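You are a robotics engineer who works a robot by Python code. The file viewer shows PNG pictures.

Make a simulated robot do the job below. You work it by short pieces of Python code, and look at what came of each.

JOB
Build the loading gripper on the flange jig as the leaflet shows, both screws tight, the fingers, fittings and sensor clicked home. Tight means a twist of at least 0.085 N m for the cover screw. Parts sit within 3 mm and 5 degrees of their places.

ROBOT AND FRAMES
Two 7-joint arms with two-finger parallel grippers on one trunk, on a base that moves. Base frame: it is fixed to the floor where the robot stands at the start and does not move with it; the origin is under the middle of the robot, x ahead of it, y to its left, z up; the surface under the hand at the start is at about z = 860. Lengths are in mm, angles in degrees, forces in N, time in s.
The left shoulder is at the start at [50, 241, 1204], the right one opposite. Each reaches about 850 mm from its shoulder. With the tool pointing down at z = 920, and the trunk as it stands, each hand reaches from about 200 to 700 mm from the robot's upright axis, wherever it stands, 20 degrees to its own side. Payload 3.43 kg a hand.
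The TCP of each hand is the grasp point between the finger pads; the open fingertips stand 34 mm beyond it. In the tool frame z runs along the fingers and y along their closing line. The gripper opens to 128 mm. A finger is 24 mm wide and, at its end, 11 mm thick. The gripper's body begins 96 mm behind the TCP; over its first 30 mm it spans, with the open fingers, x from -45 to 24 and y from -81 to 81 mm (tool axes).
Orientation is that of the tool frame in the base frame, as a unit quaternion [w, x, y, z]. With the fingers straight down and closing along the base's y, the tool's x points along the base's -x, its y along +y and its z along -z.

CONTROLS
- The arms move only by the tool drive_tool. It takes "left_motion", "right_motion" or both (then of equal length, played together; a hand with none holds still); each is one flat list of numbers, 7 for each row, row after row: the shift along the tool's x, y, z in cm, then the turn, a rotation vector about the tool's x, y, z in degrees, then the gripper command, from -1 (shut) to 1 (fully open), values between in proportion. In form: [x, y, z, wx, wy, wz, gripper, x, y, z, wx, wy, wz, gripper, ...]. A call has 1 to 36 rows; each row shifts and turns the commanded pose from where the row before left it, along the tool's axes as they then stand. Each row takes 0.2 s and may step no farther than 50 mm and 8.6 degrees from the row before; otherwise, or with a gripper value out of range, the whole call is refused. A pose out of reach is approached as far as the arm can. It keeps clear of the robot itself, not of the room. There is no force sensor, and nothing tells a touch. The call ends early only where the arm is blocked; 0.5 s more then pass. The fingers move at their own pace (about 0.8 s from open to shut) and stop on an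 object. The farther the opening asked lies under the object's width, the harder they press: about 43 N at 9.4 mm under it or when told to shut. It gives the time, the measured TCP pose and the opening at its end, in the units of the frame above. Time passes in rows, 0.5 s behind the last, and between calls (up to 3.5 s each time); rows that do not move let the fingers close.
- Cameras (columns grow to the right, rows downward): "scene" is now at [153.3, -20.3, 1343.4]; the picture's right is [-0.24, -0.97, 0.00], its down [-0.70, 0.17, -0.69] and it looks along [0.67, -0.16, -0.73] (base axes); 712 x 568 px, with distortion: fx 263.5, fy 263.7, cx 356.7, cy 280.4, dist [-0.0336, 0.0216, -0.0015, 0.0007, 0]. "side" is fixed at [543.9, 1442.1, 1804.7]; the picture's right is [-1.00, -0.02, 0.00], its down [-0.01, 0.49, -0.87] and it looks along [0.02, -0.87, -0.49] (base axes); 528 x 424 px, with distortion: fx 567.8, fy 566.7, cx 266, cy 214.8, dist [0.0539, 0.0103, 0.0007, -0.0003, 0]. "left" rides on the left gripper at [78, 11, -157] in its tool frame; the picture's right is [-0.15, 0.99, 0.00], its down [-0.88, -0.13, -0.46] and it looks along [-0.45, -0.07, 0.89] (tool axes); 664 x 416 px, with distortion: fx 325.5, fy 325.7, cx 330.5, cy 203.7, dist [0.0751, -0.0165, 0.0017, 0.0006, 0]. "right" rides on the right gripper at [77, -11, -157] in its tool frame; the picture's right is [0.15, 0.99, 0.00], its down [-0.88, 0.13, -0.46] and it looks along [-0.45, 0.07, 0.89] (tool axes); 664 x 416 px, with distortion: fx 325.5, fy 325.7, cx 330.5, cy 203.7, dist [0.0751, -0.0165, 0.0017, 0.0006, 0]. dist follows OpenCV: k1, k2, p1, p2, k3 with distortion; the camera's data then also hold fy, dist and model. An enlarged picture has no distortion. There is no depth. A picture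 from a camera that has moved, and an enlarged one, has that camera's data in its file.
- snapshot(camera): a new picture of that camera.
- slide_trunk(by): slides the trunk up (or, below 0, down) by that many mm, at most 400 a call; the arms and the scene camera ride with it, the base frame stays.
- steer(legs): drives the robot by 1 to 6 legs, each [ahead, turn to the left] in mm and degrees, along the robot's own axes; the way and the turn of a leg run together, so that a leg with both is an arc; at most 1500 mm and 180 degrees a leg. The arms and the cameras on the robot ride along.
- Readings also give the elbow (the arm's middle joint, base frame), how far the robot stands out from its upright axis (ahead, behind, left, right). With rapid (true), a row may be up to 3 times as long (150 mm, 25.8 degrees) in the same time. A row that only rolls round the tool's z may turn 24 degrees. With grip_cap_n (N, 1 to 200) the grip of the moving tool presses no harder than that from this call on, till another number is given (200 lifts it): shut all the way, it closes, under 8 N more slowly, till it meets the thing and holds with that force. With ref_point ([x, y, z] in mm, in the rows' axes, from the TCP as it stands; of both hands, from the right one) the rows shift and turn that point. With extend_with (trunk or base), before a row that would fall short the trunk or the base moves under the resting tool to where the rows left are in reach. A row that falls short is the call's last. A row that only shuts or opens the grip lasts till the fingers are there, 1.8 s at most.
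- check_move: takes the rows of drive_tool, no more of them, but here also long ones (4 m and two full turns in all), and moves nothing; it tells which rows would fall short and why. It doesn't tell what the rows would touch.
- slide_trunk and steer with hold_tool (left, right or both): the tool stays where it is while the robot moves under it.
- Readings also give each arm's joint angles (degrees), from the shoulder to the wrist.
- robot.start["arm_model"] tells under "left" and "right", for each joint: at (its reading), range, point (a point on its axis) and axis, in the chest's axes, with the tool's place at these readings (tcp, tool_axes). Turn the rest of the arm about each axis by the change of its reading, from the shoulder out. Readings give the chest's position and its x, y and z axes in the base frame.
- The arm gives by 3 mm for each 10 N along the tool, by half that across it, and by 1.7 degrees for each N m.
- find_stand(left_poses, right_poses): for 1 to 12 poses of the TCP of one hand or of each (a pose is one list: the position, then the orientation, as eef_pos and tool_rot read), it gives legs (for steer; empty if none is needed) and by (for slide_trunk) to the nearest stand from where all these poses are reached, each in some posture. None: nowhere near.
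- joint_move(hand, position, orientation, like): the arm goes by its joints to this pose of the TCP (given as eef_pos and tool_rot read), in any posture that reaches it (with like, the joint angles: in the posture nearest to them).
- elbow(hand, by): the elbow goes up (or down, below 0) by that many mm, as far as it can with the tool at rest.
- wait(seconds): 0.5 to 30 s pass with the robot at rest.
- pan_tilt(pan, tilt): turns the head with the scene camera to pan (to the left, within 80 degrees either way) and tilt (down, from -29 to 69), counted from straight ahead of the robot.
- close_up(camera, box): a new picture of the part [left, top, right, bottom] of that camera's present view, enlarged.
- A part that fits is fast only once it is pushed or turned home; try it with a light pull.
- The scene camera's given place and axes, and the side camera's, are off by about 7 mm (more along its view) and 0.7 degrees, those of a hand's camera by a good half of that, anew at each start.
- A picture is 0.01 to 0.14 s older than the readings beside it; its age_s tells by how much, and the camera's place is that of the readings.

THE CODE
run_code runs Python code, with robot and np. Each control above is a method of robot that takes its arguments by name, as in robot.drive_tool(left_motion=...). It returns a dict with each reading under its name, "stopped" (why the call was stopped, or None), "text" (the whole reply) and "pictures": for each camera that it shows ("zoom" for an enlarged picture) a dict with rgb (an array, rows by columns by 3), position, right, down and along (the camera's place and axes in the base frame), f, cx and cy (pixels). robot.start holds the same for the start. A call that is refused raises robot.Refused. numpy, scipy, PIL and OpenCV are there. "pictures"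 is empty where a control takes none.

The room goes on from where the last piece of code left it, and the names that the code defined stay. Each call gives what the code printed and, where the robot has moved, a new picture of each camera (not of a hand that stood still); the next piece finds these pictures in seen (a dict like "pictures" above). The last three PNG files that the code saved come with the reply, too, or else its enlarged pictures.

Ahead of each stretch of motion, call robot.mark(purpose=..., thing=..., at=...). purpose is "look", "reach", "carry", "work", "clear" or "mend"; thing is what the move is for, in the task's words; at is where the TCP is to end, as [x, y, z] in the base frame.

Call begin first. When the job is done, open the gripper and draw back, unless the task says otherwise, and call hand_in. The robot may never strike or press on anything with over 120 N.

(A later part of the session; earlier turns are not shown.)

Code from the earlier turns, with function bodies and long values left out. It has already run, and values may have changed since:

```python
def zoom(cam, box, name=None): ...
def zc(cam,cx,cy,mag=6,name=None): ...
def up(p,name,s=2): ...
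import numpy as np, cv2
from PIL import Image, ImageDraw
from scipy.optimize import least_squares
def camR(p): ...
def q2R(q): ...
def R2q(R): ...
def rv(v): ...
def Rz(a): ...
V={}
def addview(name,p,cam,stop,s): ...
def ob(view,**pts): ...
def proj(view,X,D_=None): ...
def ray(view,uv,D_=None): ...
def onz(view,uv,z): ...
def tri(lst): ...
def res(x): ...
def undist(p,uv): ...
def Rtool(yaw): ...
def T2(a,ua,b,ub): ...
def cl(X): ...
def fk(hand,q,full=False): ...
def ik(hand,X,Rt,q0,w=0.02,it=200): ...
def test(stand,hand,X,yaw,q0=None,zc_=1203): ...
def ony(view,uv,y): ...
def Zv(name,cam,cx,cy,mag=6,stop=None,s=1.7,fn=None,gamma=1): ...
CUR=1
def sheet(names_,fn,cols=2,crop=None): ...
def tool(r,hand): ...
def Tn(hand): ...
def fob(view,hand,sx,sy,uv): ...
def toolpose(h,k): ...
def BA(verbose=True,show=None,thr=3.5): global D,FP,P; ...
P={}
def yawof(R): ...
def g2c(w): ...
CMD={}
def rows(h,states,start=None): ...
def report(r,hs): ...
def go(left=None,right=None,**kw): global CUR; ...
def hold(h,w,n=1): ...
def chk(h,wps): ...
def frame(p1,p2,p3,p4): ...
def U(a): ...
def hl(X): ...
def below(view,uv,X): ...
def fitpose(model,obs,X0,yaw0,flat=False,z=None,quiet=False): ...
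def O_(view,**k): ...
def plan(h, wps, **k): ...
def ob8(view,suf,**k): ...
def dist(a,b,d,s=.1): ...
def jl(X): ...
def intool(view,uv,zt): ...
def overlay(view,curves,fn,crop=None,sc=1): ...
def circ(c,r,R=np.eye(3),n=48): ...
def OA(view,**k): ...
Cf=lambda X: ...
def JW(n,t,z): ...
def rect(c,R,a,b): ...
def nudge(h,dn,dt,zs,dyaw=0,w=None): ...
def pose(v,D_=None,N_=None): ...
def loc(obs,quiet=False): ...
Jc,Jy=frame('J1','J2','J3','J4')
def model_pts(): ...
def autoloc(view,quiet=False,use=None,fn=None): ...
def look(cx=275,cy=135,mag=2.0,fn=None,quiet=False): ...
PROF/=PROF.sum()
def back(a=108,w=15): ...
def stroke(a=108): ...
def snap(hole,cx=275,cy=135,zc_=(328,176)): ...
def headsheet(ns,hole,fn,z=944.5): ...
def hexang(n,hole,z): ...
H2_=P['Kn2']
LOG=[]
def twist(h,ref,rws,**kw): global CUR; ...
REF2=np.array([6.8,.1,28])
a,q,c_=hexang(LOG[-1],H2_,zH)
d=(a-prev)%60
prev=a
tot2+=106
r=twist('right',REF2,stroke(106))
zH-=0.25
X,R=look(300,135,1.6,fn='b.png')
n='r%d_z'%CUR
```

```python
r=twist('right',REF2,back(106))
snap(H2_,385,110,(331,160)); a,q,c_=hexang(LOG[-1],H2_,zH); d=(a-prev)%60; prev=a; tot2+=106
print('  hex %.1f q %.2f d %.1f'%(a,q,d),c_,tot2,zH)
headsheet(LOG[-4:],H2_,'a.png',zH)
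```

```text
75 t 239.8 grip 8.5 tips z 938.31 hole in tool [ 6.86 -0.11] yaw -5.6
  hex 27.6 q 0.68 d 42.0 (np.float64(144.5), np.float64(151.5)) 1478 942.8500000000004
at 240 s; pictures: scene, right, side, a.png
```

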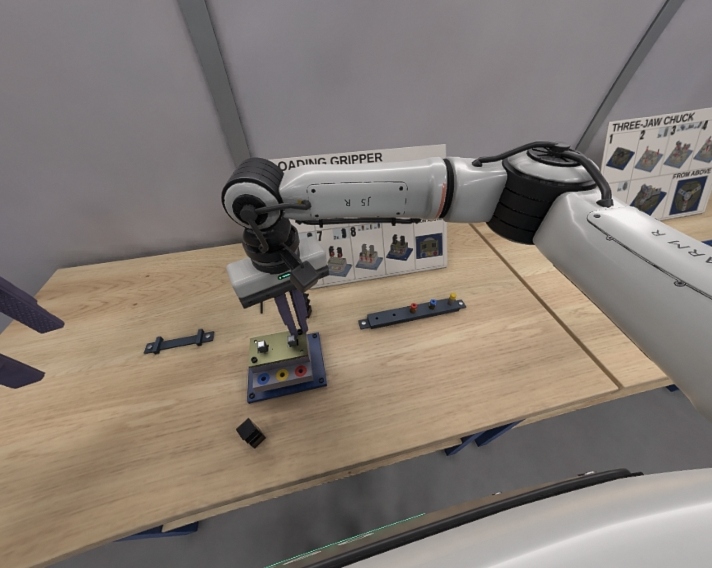

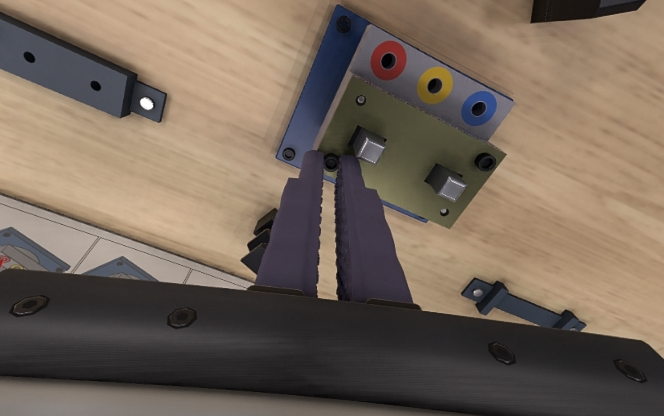

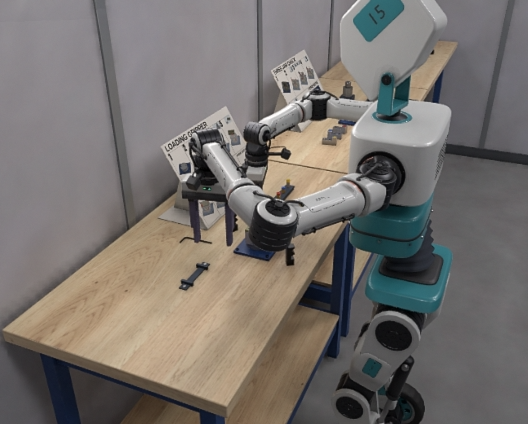

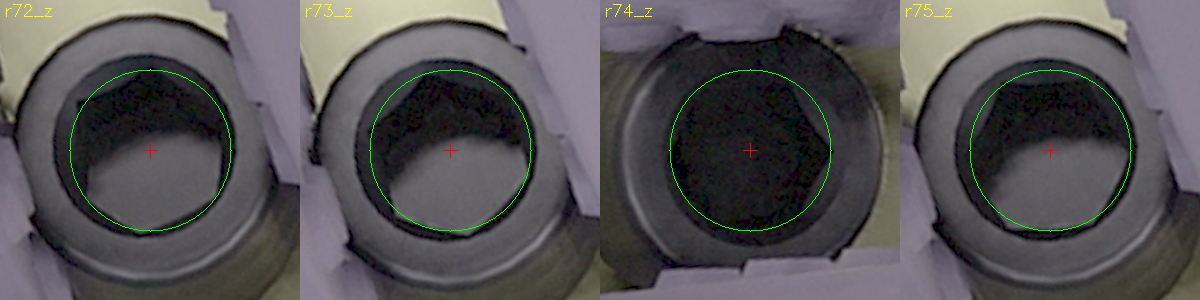

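```python
r=twist('right',REF2,[(0,a_,0) for a_ in (6,11,12,11)])
report(r,['right'])
X,R=look(360,115,2.0); n='r%d_z'%CUR; Zv(n,'right',331,160,6,gamma=.5); LOG.append(n)
print('tips z %.2f'%(X[2]-34),'hole in tool',(R.T@(H2_-X))[:2],'yaw %.1f'%yawof(R))
print(hexang(LOG[-1],H2_,zH))
headsheet(LOG[-4:],H2_,'a.png',zH)
```

```text
right t 241.0 pos [596.7 -82.4 972.8] minus cmd [ 0.15 -1.43  1.19] rot err [0.  0.  0.2] grip 8.6 q [89.3, 8.8, -90.0, 87.6, -90.6, 89.8, -77.9]
chest [184.2, 64.2, 1212.7] stopped None
auto r76_h [-0.16  1.57 -0.36 -0.49 -0.17  0.61] n {'R': 40, 'Y': 29, 'B': 19, 'c': 37, 'H': 26} med 0.08
tips z 938.44 hole in tool [ 6.68 -0.17] yaw -45.2
(np.float64(58.15296239945476), np.float64(0.6462434949466327), (np.float64(143.0), np.float64(151.5)))
at 241 s; pictures: scene, right, side, a.png
```

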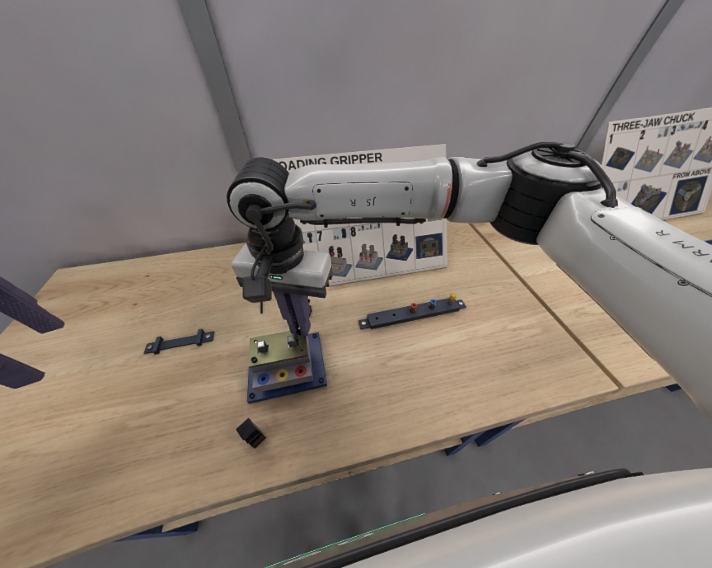

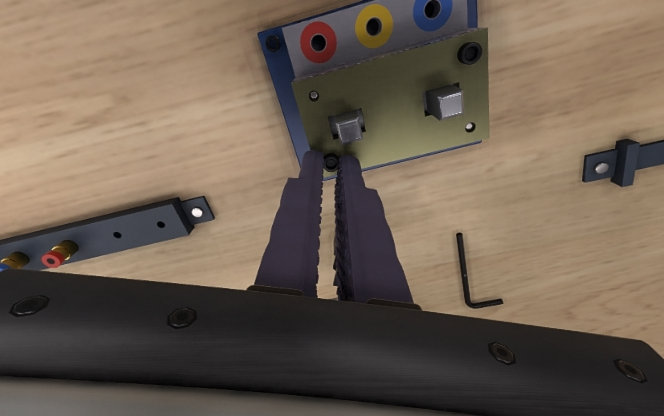

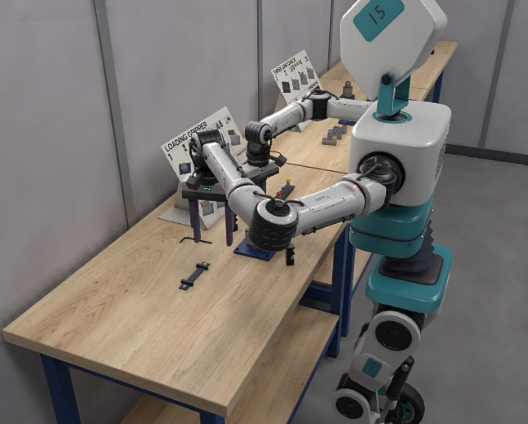

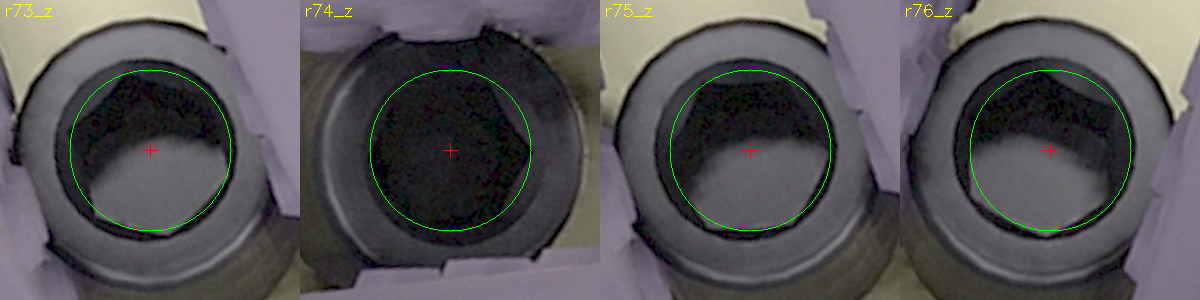

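```python
r=twist('right',REF2,[(0,a_,0) for a_ in (6,10,9)])
report(r,['right'])
X,R=look(335,115,2.0); n='r%d_z'%CUR; Zv(n,'right',331,160,6,gamma=.5); LOG.append(n)
print('tips z %.2f'%(X[2]-34),'hole in tool',(R.T@(H2_-X))[:2],'yaw %.1f'%yawof(R))
print(hexang(LOG[-1],H2_,zH))
headsheet(LOG[-4:],H2_,'a.png',zH)
```

```text
right t 241.9 pos [594.4 -83.6 972.8] minus cmd [ 0.38 -1.13  1.19] rot err [ 0.16  0.03 -0.04] grip 8.7 q [89.2, 9.4, -89.9, 88.4, -90.7, 89.9, -52.5]
chest [184.0, 64.2, 1212.7] stopped None
auto r77_h [-0.08  0.31 -0.41 -0.79 -0.13  0.47] n {'R': 40, 'Y': 23, 'B': 0, 'c': 29, 'H': 28} med 0.07
tips z 938.39 hole in tool [ 7.6  -0.03] yaw -70.6
(np.float64(57.14940423915701), np.float64(0.7151309001794361), (np.float64(144.5), np.float64(150.0)))
at 242 s; pictures: scene, right, side, a.png
```

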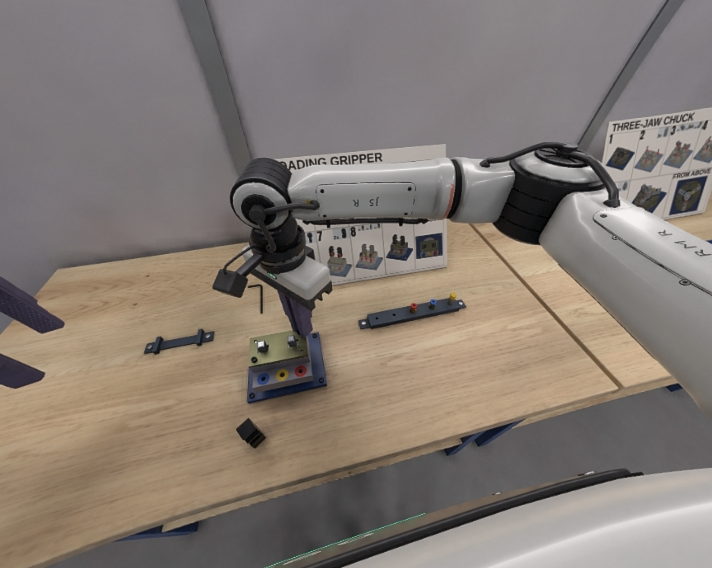

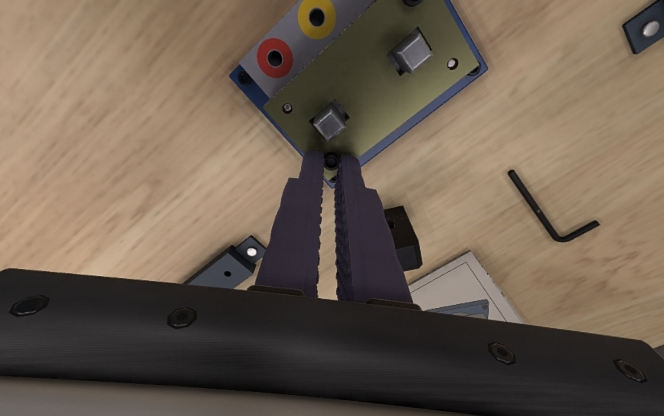

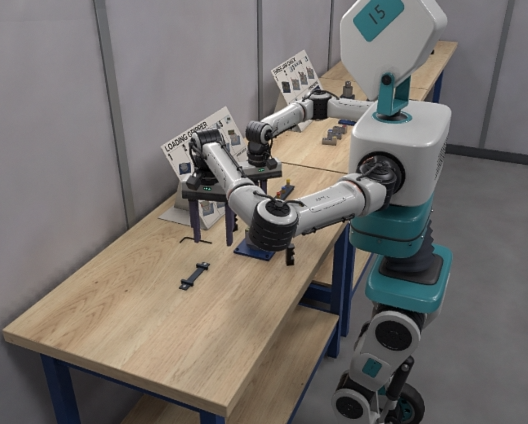

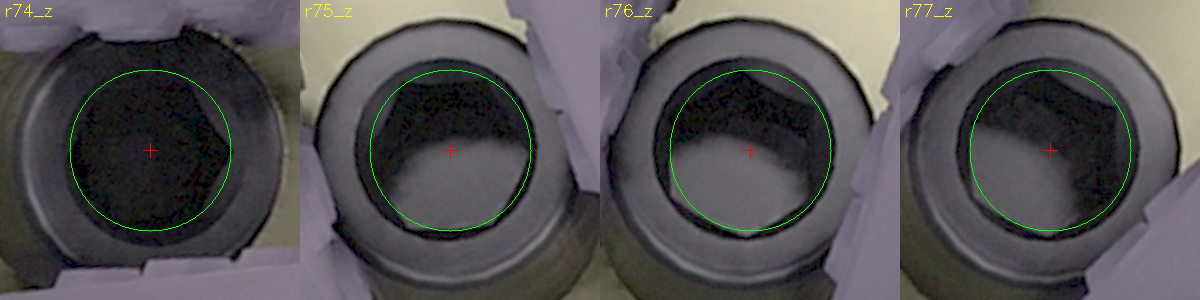

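```python
print([k for k in V if 'f' in k or k.startswith('r74') or k.startswith('r1_')])
def show(n,fn,gamma=.5,crop=None,sc=1):
    v=V[n]; im=v['p']['rgb']; s=v['s']; im=cv2.resize(im,None,fx=s,fy=s,interpolation=cv2.INTER_CUBIC)
    im=(np.clip(im/255.,0,1)**gamma*255).astype('u1')
    if crop: im=im[crop[1]:crop[3],crop[0]:crop[2]]; im=cv2.resize(im,None,fx=sc,fy=sc,interpolation=cv2.INTER_CUBIC)
    Image.fromarray(im).save(fn)
show('l20_fa','a.png'); show('l20_fb','b.png')
Zv('d77_fa','scene',251,432,6,fn='c.png',gamma=.45)
```

```text
['l_fin', 'r1_jig', 'r1_rack', 'r1_cov', 'l1_f1', 'l1_f2', 'r1_f1', 'r1_f2', 'l20_fa', 'l20_fb', 'r29_f', 'r56_f', 'r74_h', 'r74_z']
at 242 s; pictures: a.png, b.png, c.png
```

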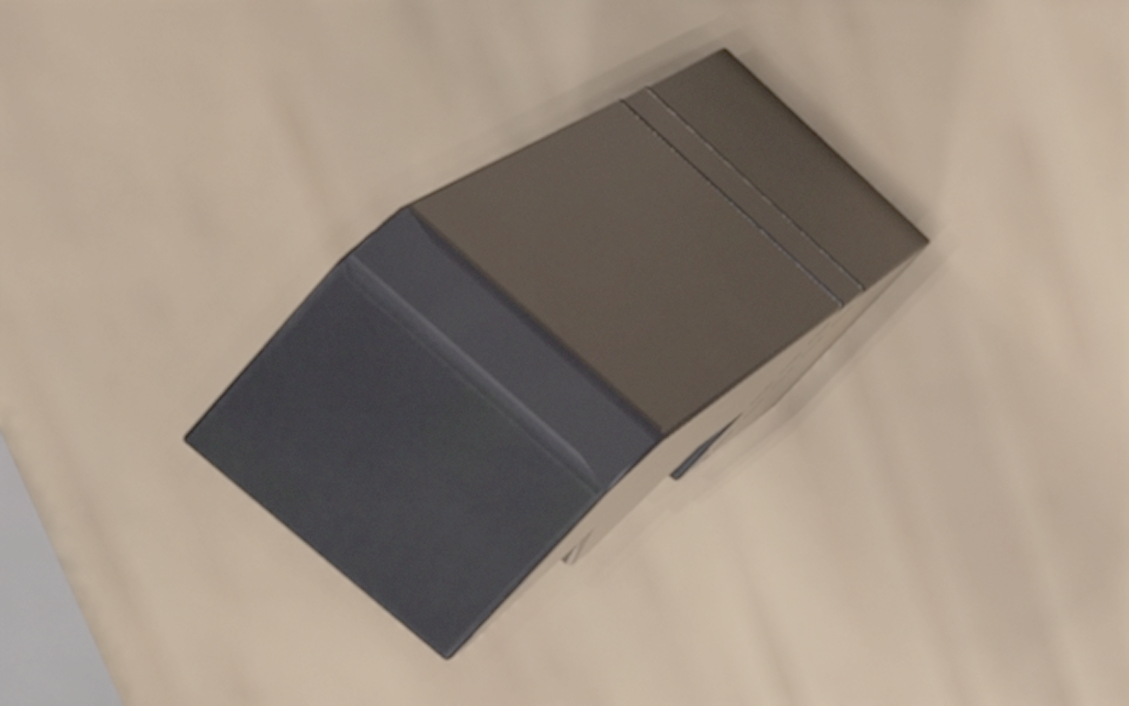

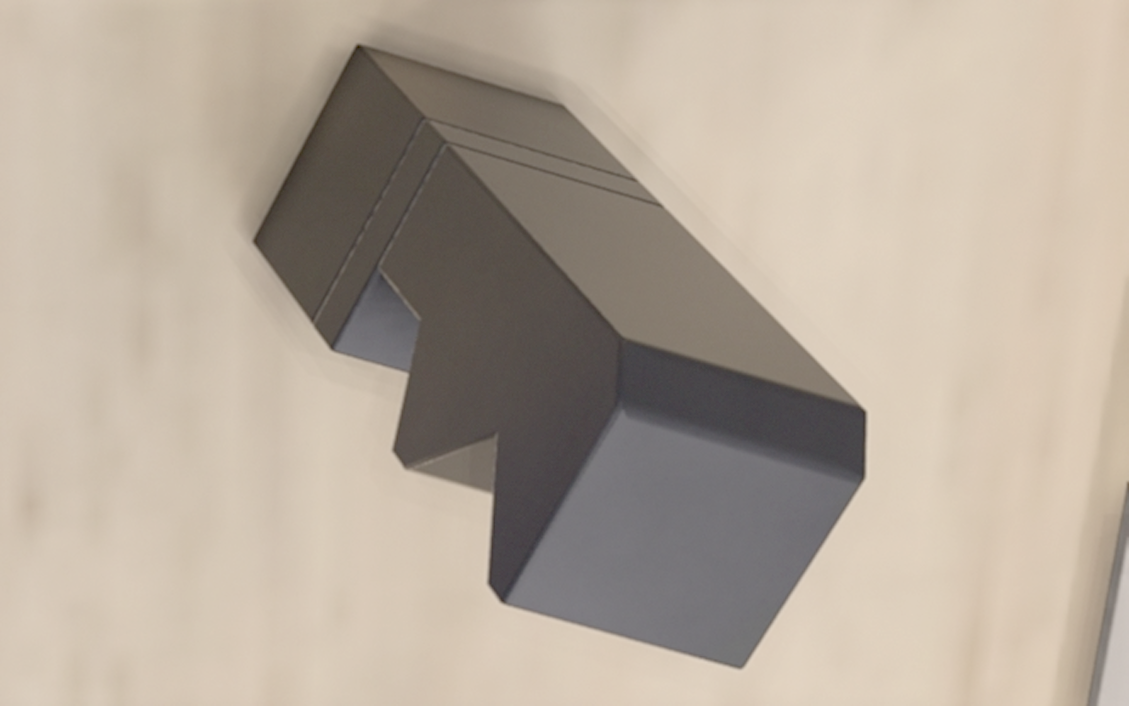

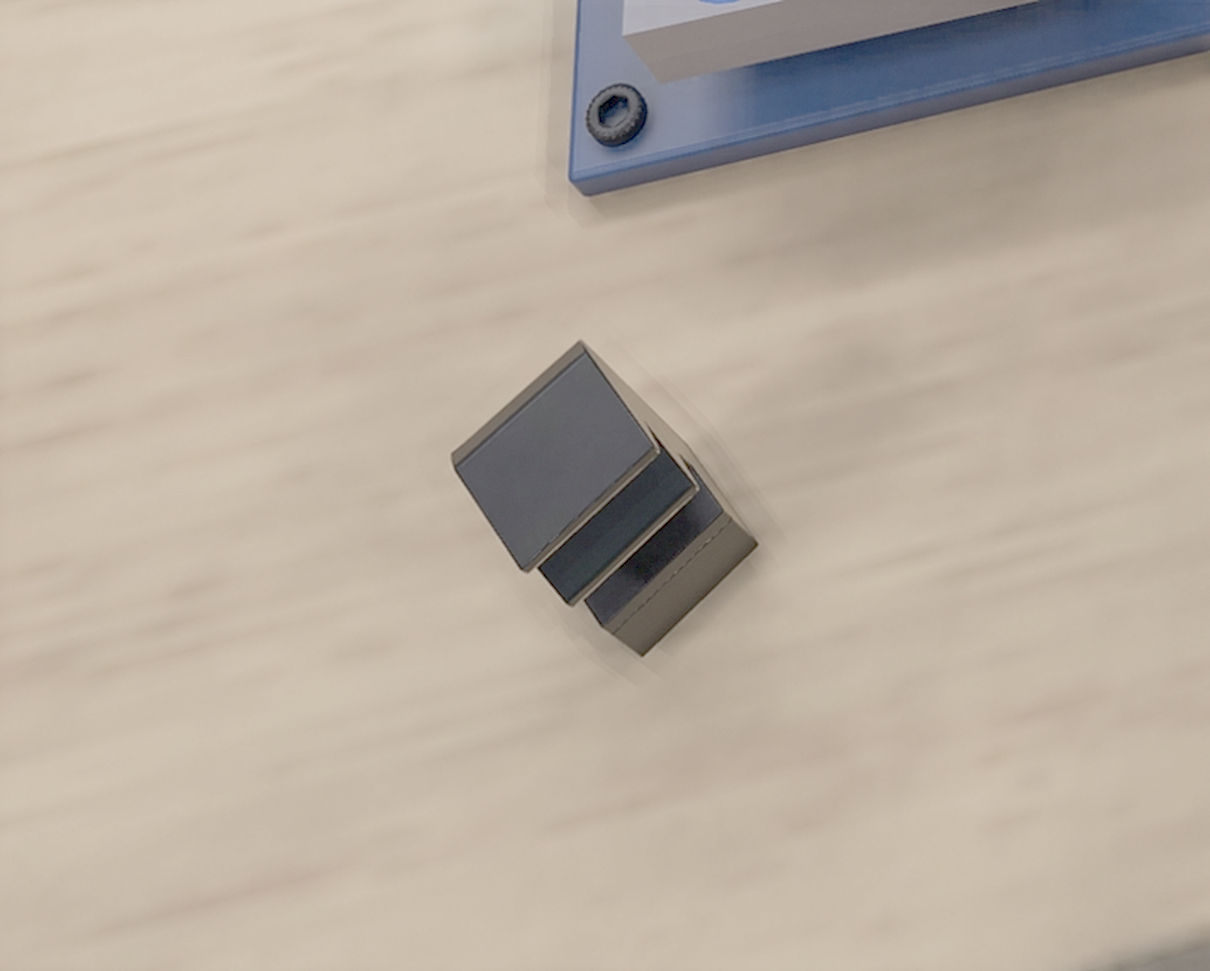

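```python
def fmodel(p):
    L,W,z1,z2,zc,H,xc,xf=p; m={}
    for s,k in((-1,'m'),(1,'p')):
        m['bb'+k]=(-L,s*W,0); m['bf'+k]=(L,s*W,0); m['1b'+k]=(-L,s*W,z1); m['1f'+k]=(L,s*W,z1); m['2b'+k]=(-L,s*W,z2); m['2f'+k]=(L,s*W,z2)
        m['cb'+k]=(-L,s*W,zc); m['ct'+k]=(xc,s*W,H); m['tf'+k]=(xf,s*W,H)
    return m
oB=[('l20_fb',k,v) for k,v in {'bbm':(358,45),'bfm':(254,241),'bbp':(564,104),'cbm':(620,338),'cbp':(865,409),'ctm':(619,405),'ctp':(864,479),'tfm':(503,602),'tfp':(742,668),'2fm':(332,349),'1fm':(314,321),'1bm':(425,119),'2bm':(447,145)}.items()]
oB+=[('r74_h',k,v) for k,v in {'bbp':(0,0)}.items()][:0]
oA=[('l20_fa',k,v) for k,v in {'bbm':(724,48),'bbp':(929,241),'cbm':(409,205),'cbp':(662,435),'ctm':(346,260),'ctp':(601,491),'tfm':(184,438),'tfp':(448,659),'1bm':(648,88),'1bp':(863,289),'2bm':(622,99),'2bp':(843,305),'2fp':(678,479)}.items()]
def f(x):
    m=fmodel(x[:8]); out=[]
    for o,q in((oA,x[8:11]),(oB,x[11:14])):
        for v,k,uv in o: out+=list(proj(v,np.array([q[0],q[1],859.7])+Rz(q[2])@np.array(m[k]))-uv)
    return np.array(out)
s=least_squares(f,[12,11,17,22,60,65,-9,12,505,75,200,680,-126,-160]); print(s.x, np.round(s.fun,1))
FM=fmodel(s.x[:8]); FA=s.x[8:11]; FB=s.x[11:14]
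def fcurves(X,R,m=None):
    m=m or FM; g=lambda ks:[X+R@np.array(m[k],float) for k in ks.split()]
    return [g('bbm bfm bfp bbp bbm'),g('cbm ctm tfm tfp ctp cbp cbm'),g('2bm 2fm 2fp 2bp 2bm'),g('bbm cbm'),g('bbp cbp')]
overlay('d77_fa',fcurves(np.array([*FA[:2],859.7]),Rz(FA[2])),'a.png',(350,280,850,720),2)
overlay('r74_h',fcurves(np.array([*FB[:2],859.7]),Rz(FB[2])),'b.png',(880,330,1129,600),3.5)
print(jl(np.array([*FA[:2],859.7])),jl(np.array([*FB[:2],859.7])))
```

```text
[  10.72   10.72   16.35   21.32   57.04   61.28   -6.79   11.73  502.79   64.44  190.67  680.35 -124.27 -138.05] [ 1.  -0.7 -0.7 -1.  -0.9  1.6  3.7  1.4 -2.1  0.3  5.5  0.1  0.6  0.8 -1.9 -0.2 -1.3 -1.4  0.2 -0.3 -0.8  0.5 -1.  -0.4 -3.  -1.3  0.5 -0.6  0.7
 -0.5 -0.1  1.7  1.2  1.2 -1.7  0.1  0.4  3.3 -0.5 -1.   0.6 -0.5 -0.2 -1.   0.9 -0.9 -0.2  0.8 -0.4 -0.5 -1.  -2.5]
[-117.23   56.11  859.7 ] [119.07 -50.2  859.7 ]
at 242 s; pictures: a.png, b.png
```

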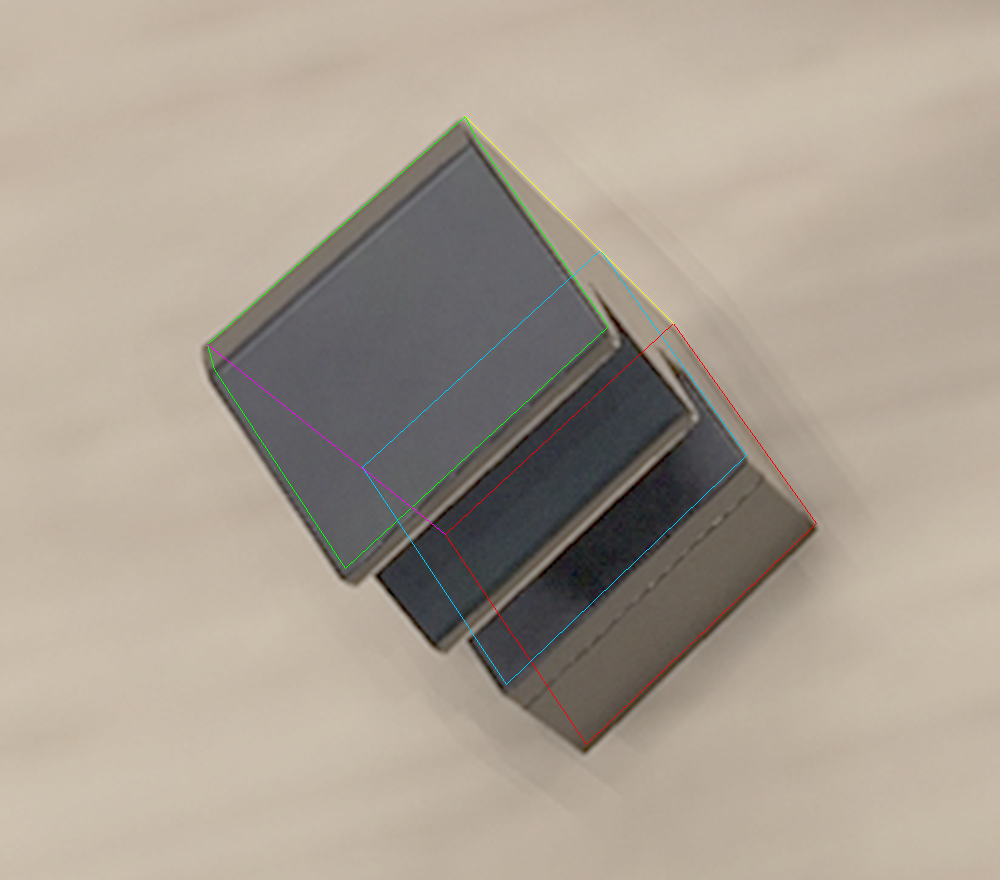

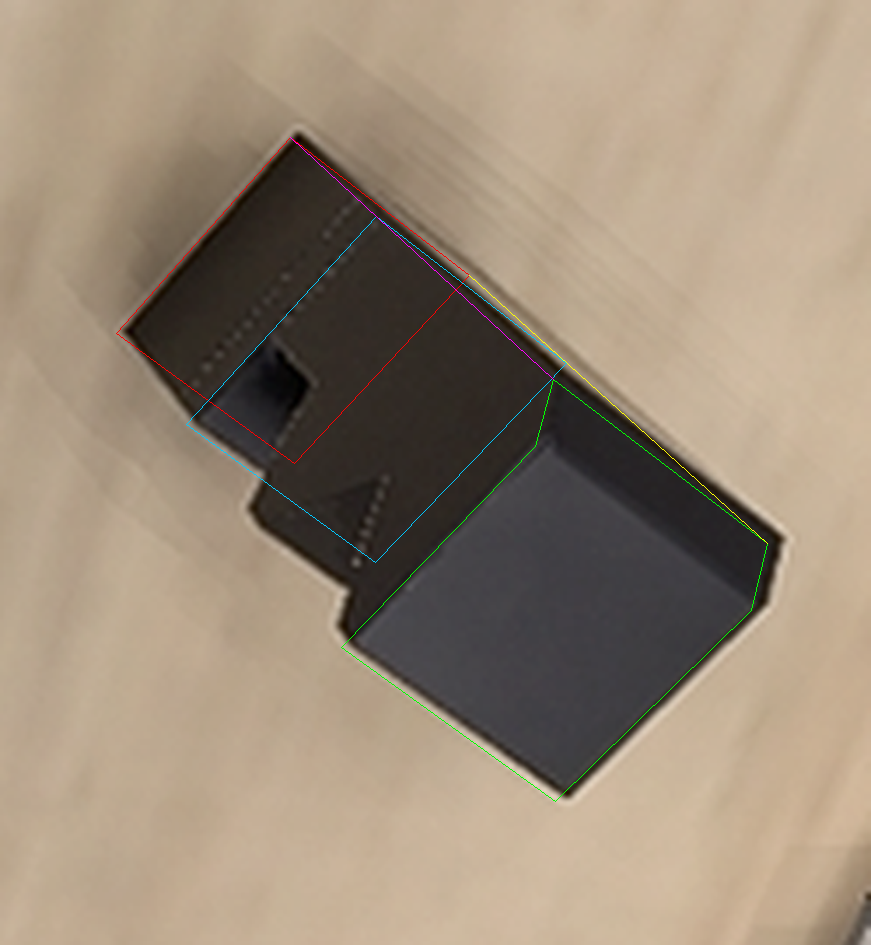

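```python
print({k:np.round(jl(v),1).tolist() for k,v in P.items()})
Zv('d77_leaf','scene',345,235,2.6,fn='a.png'); Zv('s77_leaf','side',215,185,3.5,s=2,fn='b.png')
```

```text
{'C1': [57.3, 71.7, 868.4], 'C3': [-57.7, 71.3, 868.4], 'C4': [-57.4, -71.5, 868.4], 'CV1': [133.2, 270.1, 877.0], 'CV2': [133.1, 170.2, 877.0], 'CV3': [77.4, 270.2, 876.9], 'CV4': [77.3, 170.2, 876.7], 'CVn1': [86.1, 180.3, 877.0], 'CVn2': [124.2, 180.2, 877.0], 'CVn3': [86.2, 260.4, 877.0], 'CVn4': [124.3, 260.3, 877.0], 'FB1': [114.2, -36.0, 859.5], 'FB2': [105.4, -55.1, 859.5], 'FBl': [59.9, -332.2, 893.8], 'FR': [59.8, -286.0, 894.2], 'FY': [59.8, -378.4, 904.4], 'H1': [265.8, 239.8, 900.8], 'H2': [272.4, 140.0, 900.9], 'H3': [210.0, 235.9, 900.9], 'H3b': [210.2, 235.9, 859.5], 'H4': [216.8, 136.2, 900.8], 'H4b': [216.8, 136.6, 859.5], 'HP1': [257.9, 229.1, 904.2], 'HP4': [225.1, 146.5, 904.0], 'HS2': [263.0, 149.3, 900.9], 'HS3': [219.5, 226.8, 900.9], 'J1': [49.0, 63.0, 872.6], 'J2': [49.0, -63.0, 872.6], 'J3': [-49.0, 63.0, 872.6], 'J4': [-49.0, -63.0, 872.5], 'JAt': [159.9, 308.6, 895.1], 'JBt': [-119.1, -274.5, 895.5], 'KE': [143.2, 50.1, 861.8], 'KS': [236.3, 84.7, 860.8], 'PB': [-0.1, 32.0, 896.9], 'PS': [-0.0, -31.9, 896.8], 'PT': [75.4, 349.2, 887.6], 'RL': [60.1, -171.9, 865.6], 'S1': [59.8, -201.9, 883.9], 'S2': [59.7, -242.0, 883.8], 'LG1': [291.9, 241.5, 880.8], 'LG2': [298.9, 141.5, 880.3], 'H1_8': [-29.0, -49.3, 942.7], 'H2_8': [-28.5, 50.7, 942.3], 'H3_8': [26.7, -49.7, 942.6], 'H4_8': [27.6, 50.3, 942.2], 'HS2_8': [-19.5, 40.7, 942.6], 'HS3_8': [18.0, -39.6, 943.0], 'LG1_8': [-55.1, -49.1, 922.7], 'LG1b_8': [-55.1, -48.9, 901.7], 'LG2_8': [-54.3, 50.8, 922.2], 'LG2b_8': [-54.3, 50.2, 900.7], 'PBl_8': [-42.5, 32.7, 922.5], 'PR_8': [-43.0, -31.3, 922.9], 'PY_8': [-42.8, 0.7, 922.8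], 'H1_9': [-28.0, -49.8, 931.3], 'H2_9': [-28.1, 50.1, 931.3], 'H4_9': [27.5, 50.0, 931.3], 'HS2_9': [-19.1, 40.3, 931.3], 'HS3_9': [19.2, -39.8, 931.4], 'LG1_9': [-54.1, -49.9, 911.4], 'LG2_9': [-53.9, 49.8, 911.4], 'PBl_9': [-42.1, 32.0, 911.5], 'PR_9': [-42.0, -32.1, 911.5], 'PY_9': [-42.0, 0.1, 911.5], 'H1_A': [-27.9, -49.9, 931.2], 'H2_A': [-28.1, 49.8, 931.2], 'H3_A': [27.8, -49.9, 931.2], 'H4_A': [27.8, 49.8, 931.2], 'HS2_A': [-19.0, 40.0, 931.3], 'HS3_A': [19.0, -40.1, 931.2], 'LG1_A': [-53.9, -50.0, 911.1], 'LG2_A': [-54.0, 49.5, 911.1], 'PBl_A': [-42.1, 31.9, 911.2], 'PR_A': [-42.1, -32.1, 911.2], 'PT_14': [-2.1, 0.9, 962.3], 'PY_A': [-42.0, -0.2, 911.2], 'jawAc': [142.2, 315.9, 870.2], 'jawAd': [144.9, 296.0, 870.4], 'jawAb': [178.4, 301.1, 870.1], 'jawAcb': [142.4, 316.0, 860.2], 'jawBa': [-101.9, -266.7, 870.4], 'jawBb': [-103.6, -286.3, 869.7], 'jawBc': [-135.0, -263.5, 871.0], 'jawBd': [-136.7, -283.0, 870.0], 'K1': [28.0, 50.0, 936.9], 'K2': [28.0, -50.0, 936.9], 'K3': [-28.0, 50.0, 936.9], 'K4': [-28.0, -50.0, 936.9], 'Kn4': [19.0, 40.0, 936.9], 'Kn2': [19.0, -40.0, 936.9], 'Kn3': [-19.0, 40.0, 936.9], 'Kn1': [-19.0, -40.0, 936.9]}
at 242 s; pictures: a.png, b.png
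```

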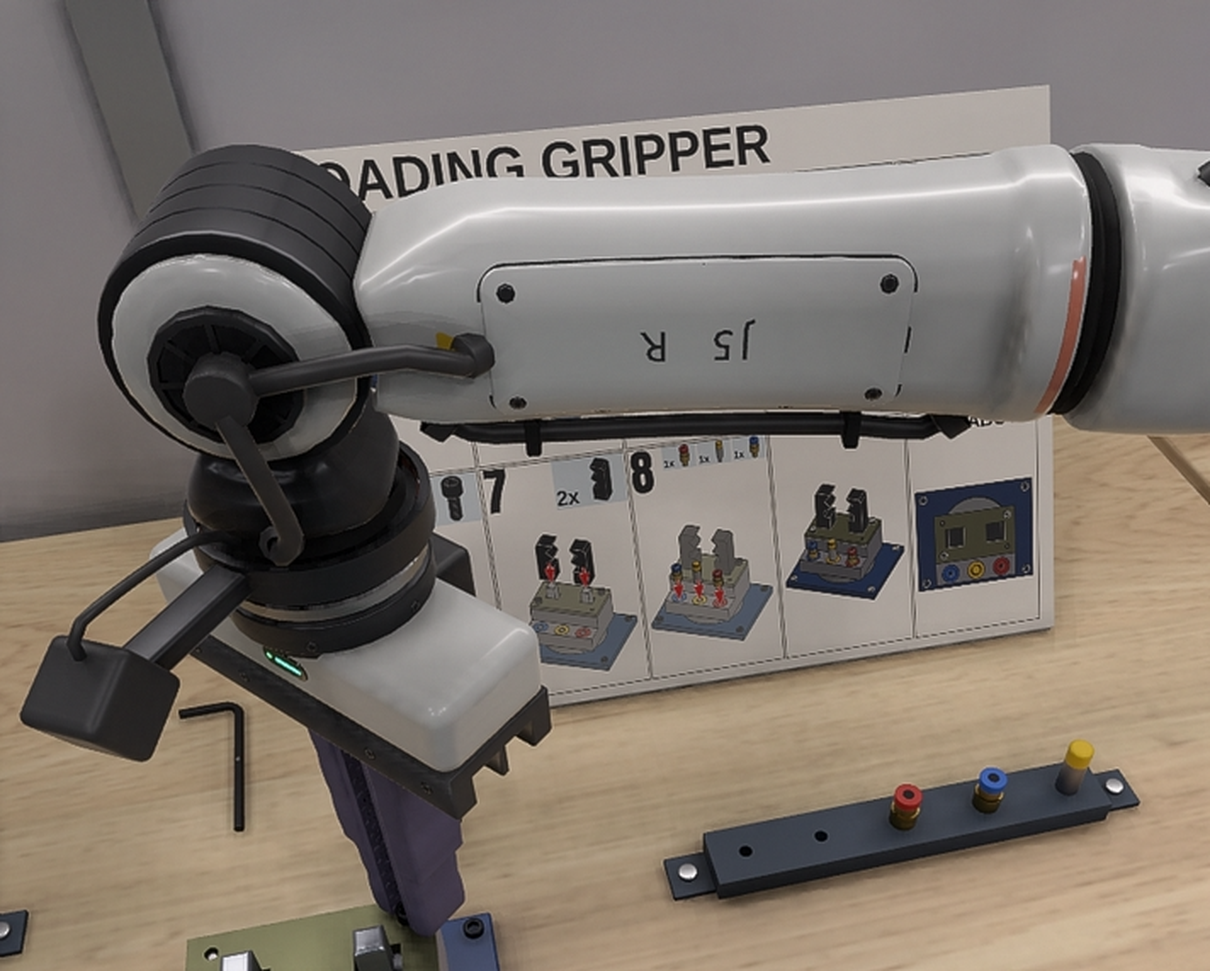

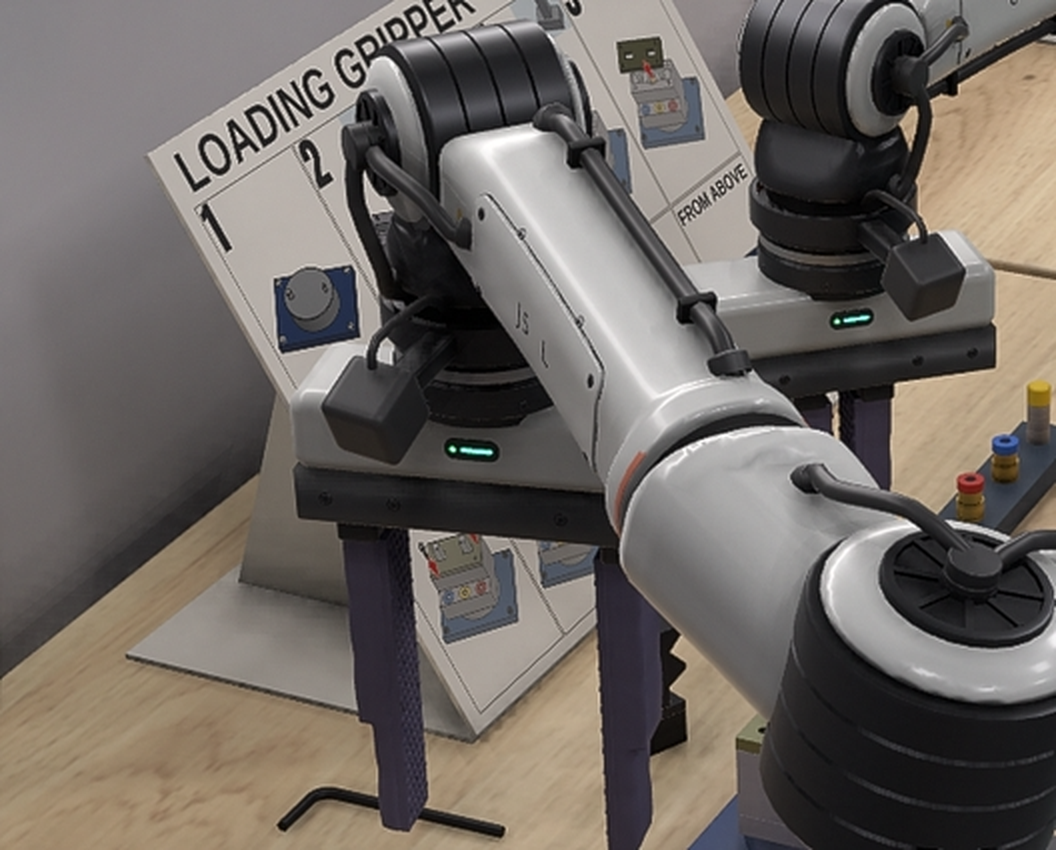

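```python
print('leaflet foot',jl(onz('d77_leaf',(1053,630),860)),jl(onz('d77_leaf',(552,708),860)))
c=CMD['right']; GB=np.array([FB[0],FB[1],0])+0.5*U(Jy); GB[2]=859.7+22+34
up=c['X']+np.array([0,0,26])
wps=[(*up,c['yaw'],16,14),(GB[0],GB[1],992,FB[2],46),(*GB,FB[2],46,20)]
chk('right',wps)
robot.mark(purpose='clear',thing='second screw',at=[float(x) for x in up])
go(right=hold('right',16))
robot.mark(purpose='reach',thing='first black finger',at=[float(x) for x in GB])
s=plan('right',wps,blend=22); print(np.round(s,1))
```

```text
leaflet foot [ 182.74 -435.63  860.  ] [ 191.32 -124.64  860.  ]
every row is in reach
right t 242.9 pos [594.4 -83.6 972.3] minus cmd [ 0.38 -1.13  0.69] rot err [ 0.16  0.03 -0.04] grip 16.3 q [89.1, 9.4, -89.9, 88.3, -90.7, 89.9, -52.3]
chest [184.1, 64.2, 1212.7] stopped None
[[ 594.   -82.5  982.7  -71.    16. ]
 [ 597.   -83.9  994.9  -73.3   16. ]
 [ 603.2  -86.9  997.   -78.1   46. ]
 [ 610.4  -90.4  996.6  -83.7   46. ]
 [ 620.5  -95.3  995.9  -91.4   46. ]
 [ 630.8 -100.3  995.2  -99.4   46. ]
 [ 641.2 -105.3  994.6 -107.5   46. ]
 [ 651.6 -110.3  993.9 -115.5   46. ]
 [ 660.  -114.4  993.3 -122.    46. ]
 [ 666.2 -117.4  992.5 -126.8   46. ]
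 [ 672.4 -120.4  989.9 -131.6   46. ]
 [ 678.6 -123.4  982.4 -136.3   46. ]
 [ 680.8 -124.5  962.4 -138.    46. ]
 [ 680.8 -124.5  942.9 -138.    46. ]
 [ 680.8 -124.5  924.1 -138.    46. ]
 [ 680.8 -124.5  915.7 -138.    46. ]]
at 243 s; pictures: scene, right, side
```

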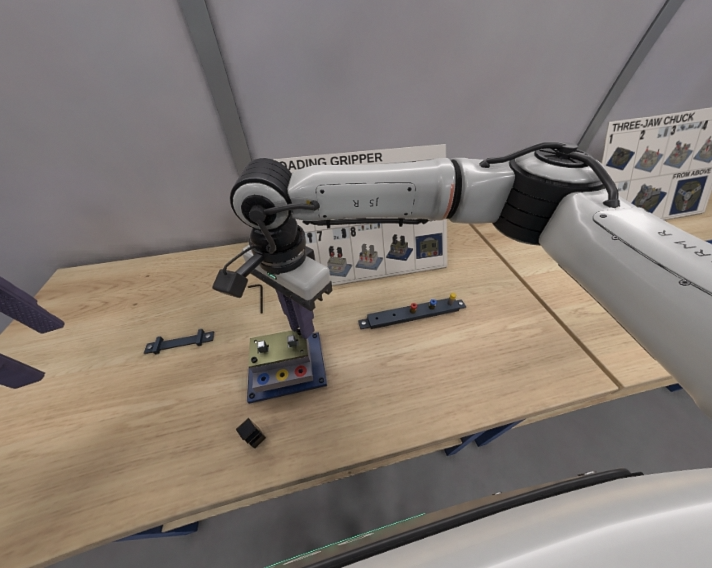

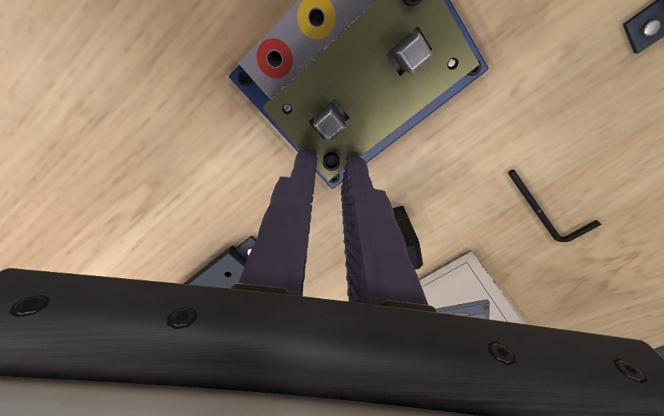

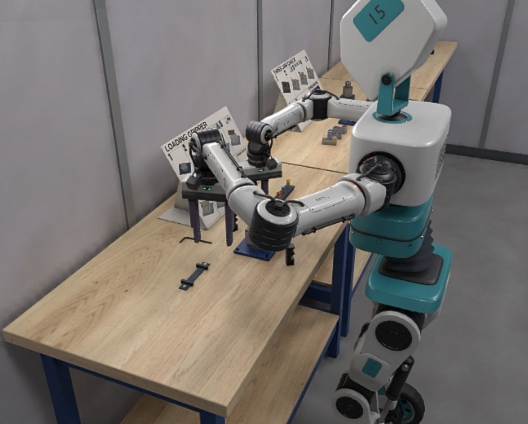

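```python
go(right=s)
Zv('r79_f','right',335,170,3,fn='a.png',gamma=.6)
overlay('r79_f',fcurves(np.array([*FB[:2],859.7]),Rz(FB[2])),'a.png')
```

```text
right t 246.5 pos [ 679.7 -122.7  915.5] minus cmd [-1.12  1.76 -0.2 ] rot err [-0.04  0.11 -0.01] grip 46.5 q [85.3, 1.7, -92.6, 60.6, -92.7, 85.4, -5.3]
chest [185.1, 65.0, 1203.0] stopped None
at 247 s; pictures: scene, right, side, a.png
```

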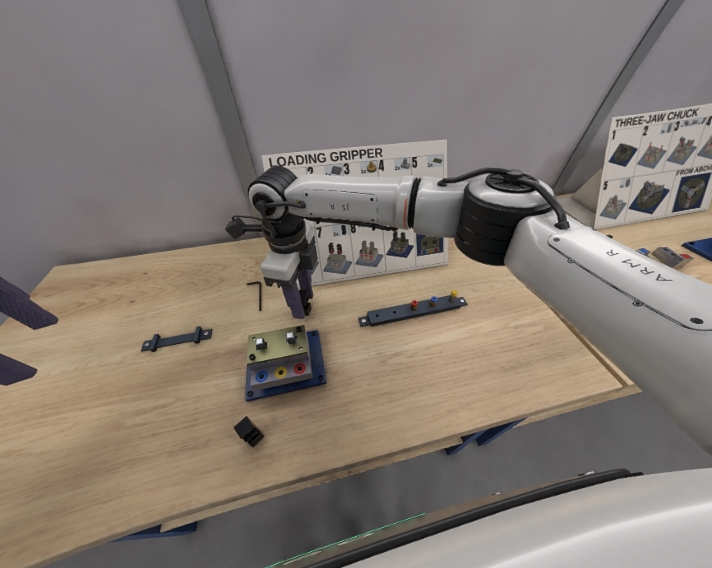

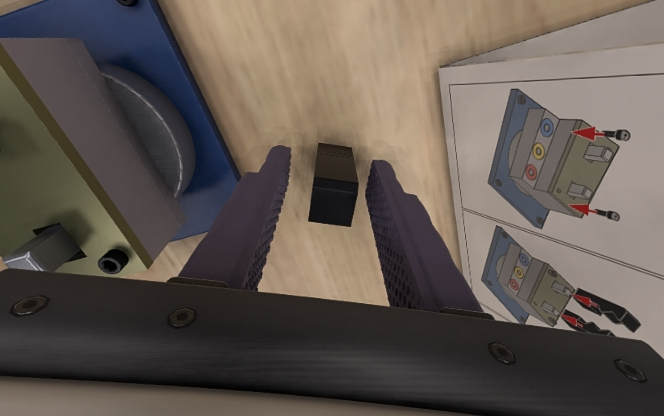

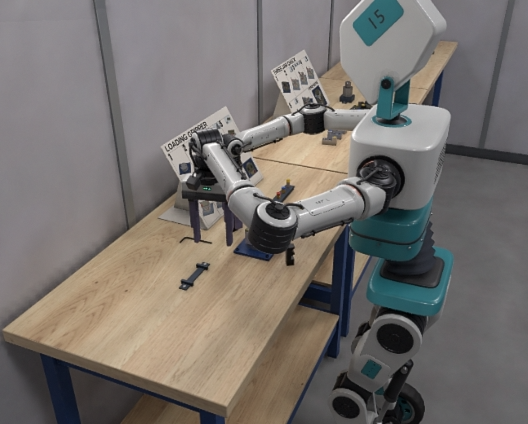

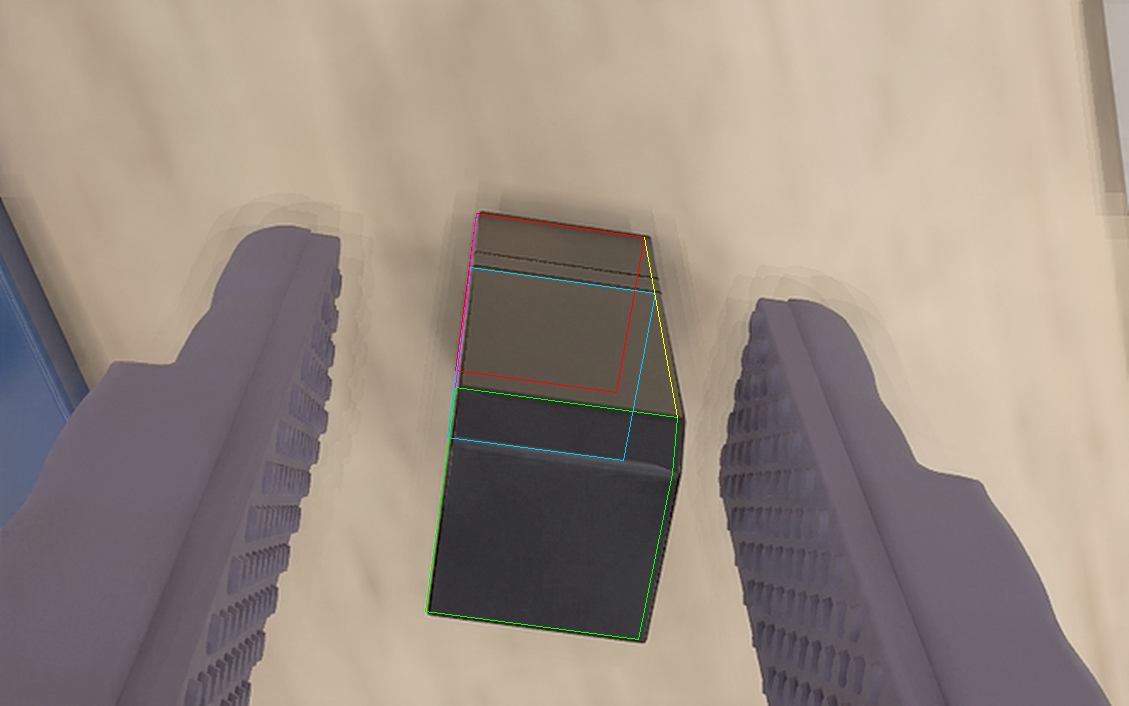

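```python
o=O_('r79_f',bbm=(477,211),bbp=(648,236),cbm=(457,387),cbp=(685,417),tfm=(426,614),tfp=(646,643))
FM=fmodel([10.9,10.9,16.4,21.3,57.0,61.3,-6.8,11.8])
Xf,Rf,yf=fitpose(FM,o,np.array([*FB[:2],859.7]),FB[2],flat=True)
X,R=toolpose('right',CUR); d=R.T@(Xf-X); print('in tool',d,'yaw diff',yf-yawof(R))
c=CMD['right']; T=c['X']+R[:,1]*d[1]*.9
go(right=[[*T[:2],c['X'][2],c['yaw'],46],[*T[:2],c['X'][2],c['yaw'],0]])
Zv('r80_f','right',335,175,4,fn='a.png',gamma=.6)
```

```text
fit [ 680.9  -124.13  860.99] tilt [0. 0.] yaw -137.89 res [ 0.6  0.4  1.8 -0.1 -0.4 -0.9 -1.  -0.1  0.4  1.1 -0.8 -0.3]
in tool [ 0.03  1.91 54.51] yaw diff 0.16178620779805897
right t 247.7 pos [ 682.3 -125.8  916.2] minus cmd [ 0.34 -0.07  0.5 ] rot err [ 0.    0.   -0.01] grip 21.6 q [85.4, 1.6, -92.5, 60.0, -92.6, 85.5, -5.9]
chest [185.1, 65.0, 1203.0] stopped None
at 248 s; pictures: scene, right, side, a.png
```

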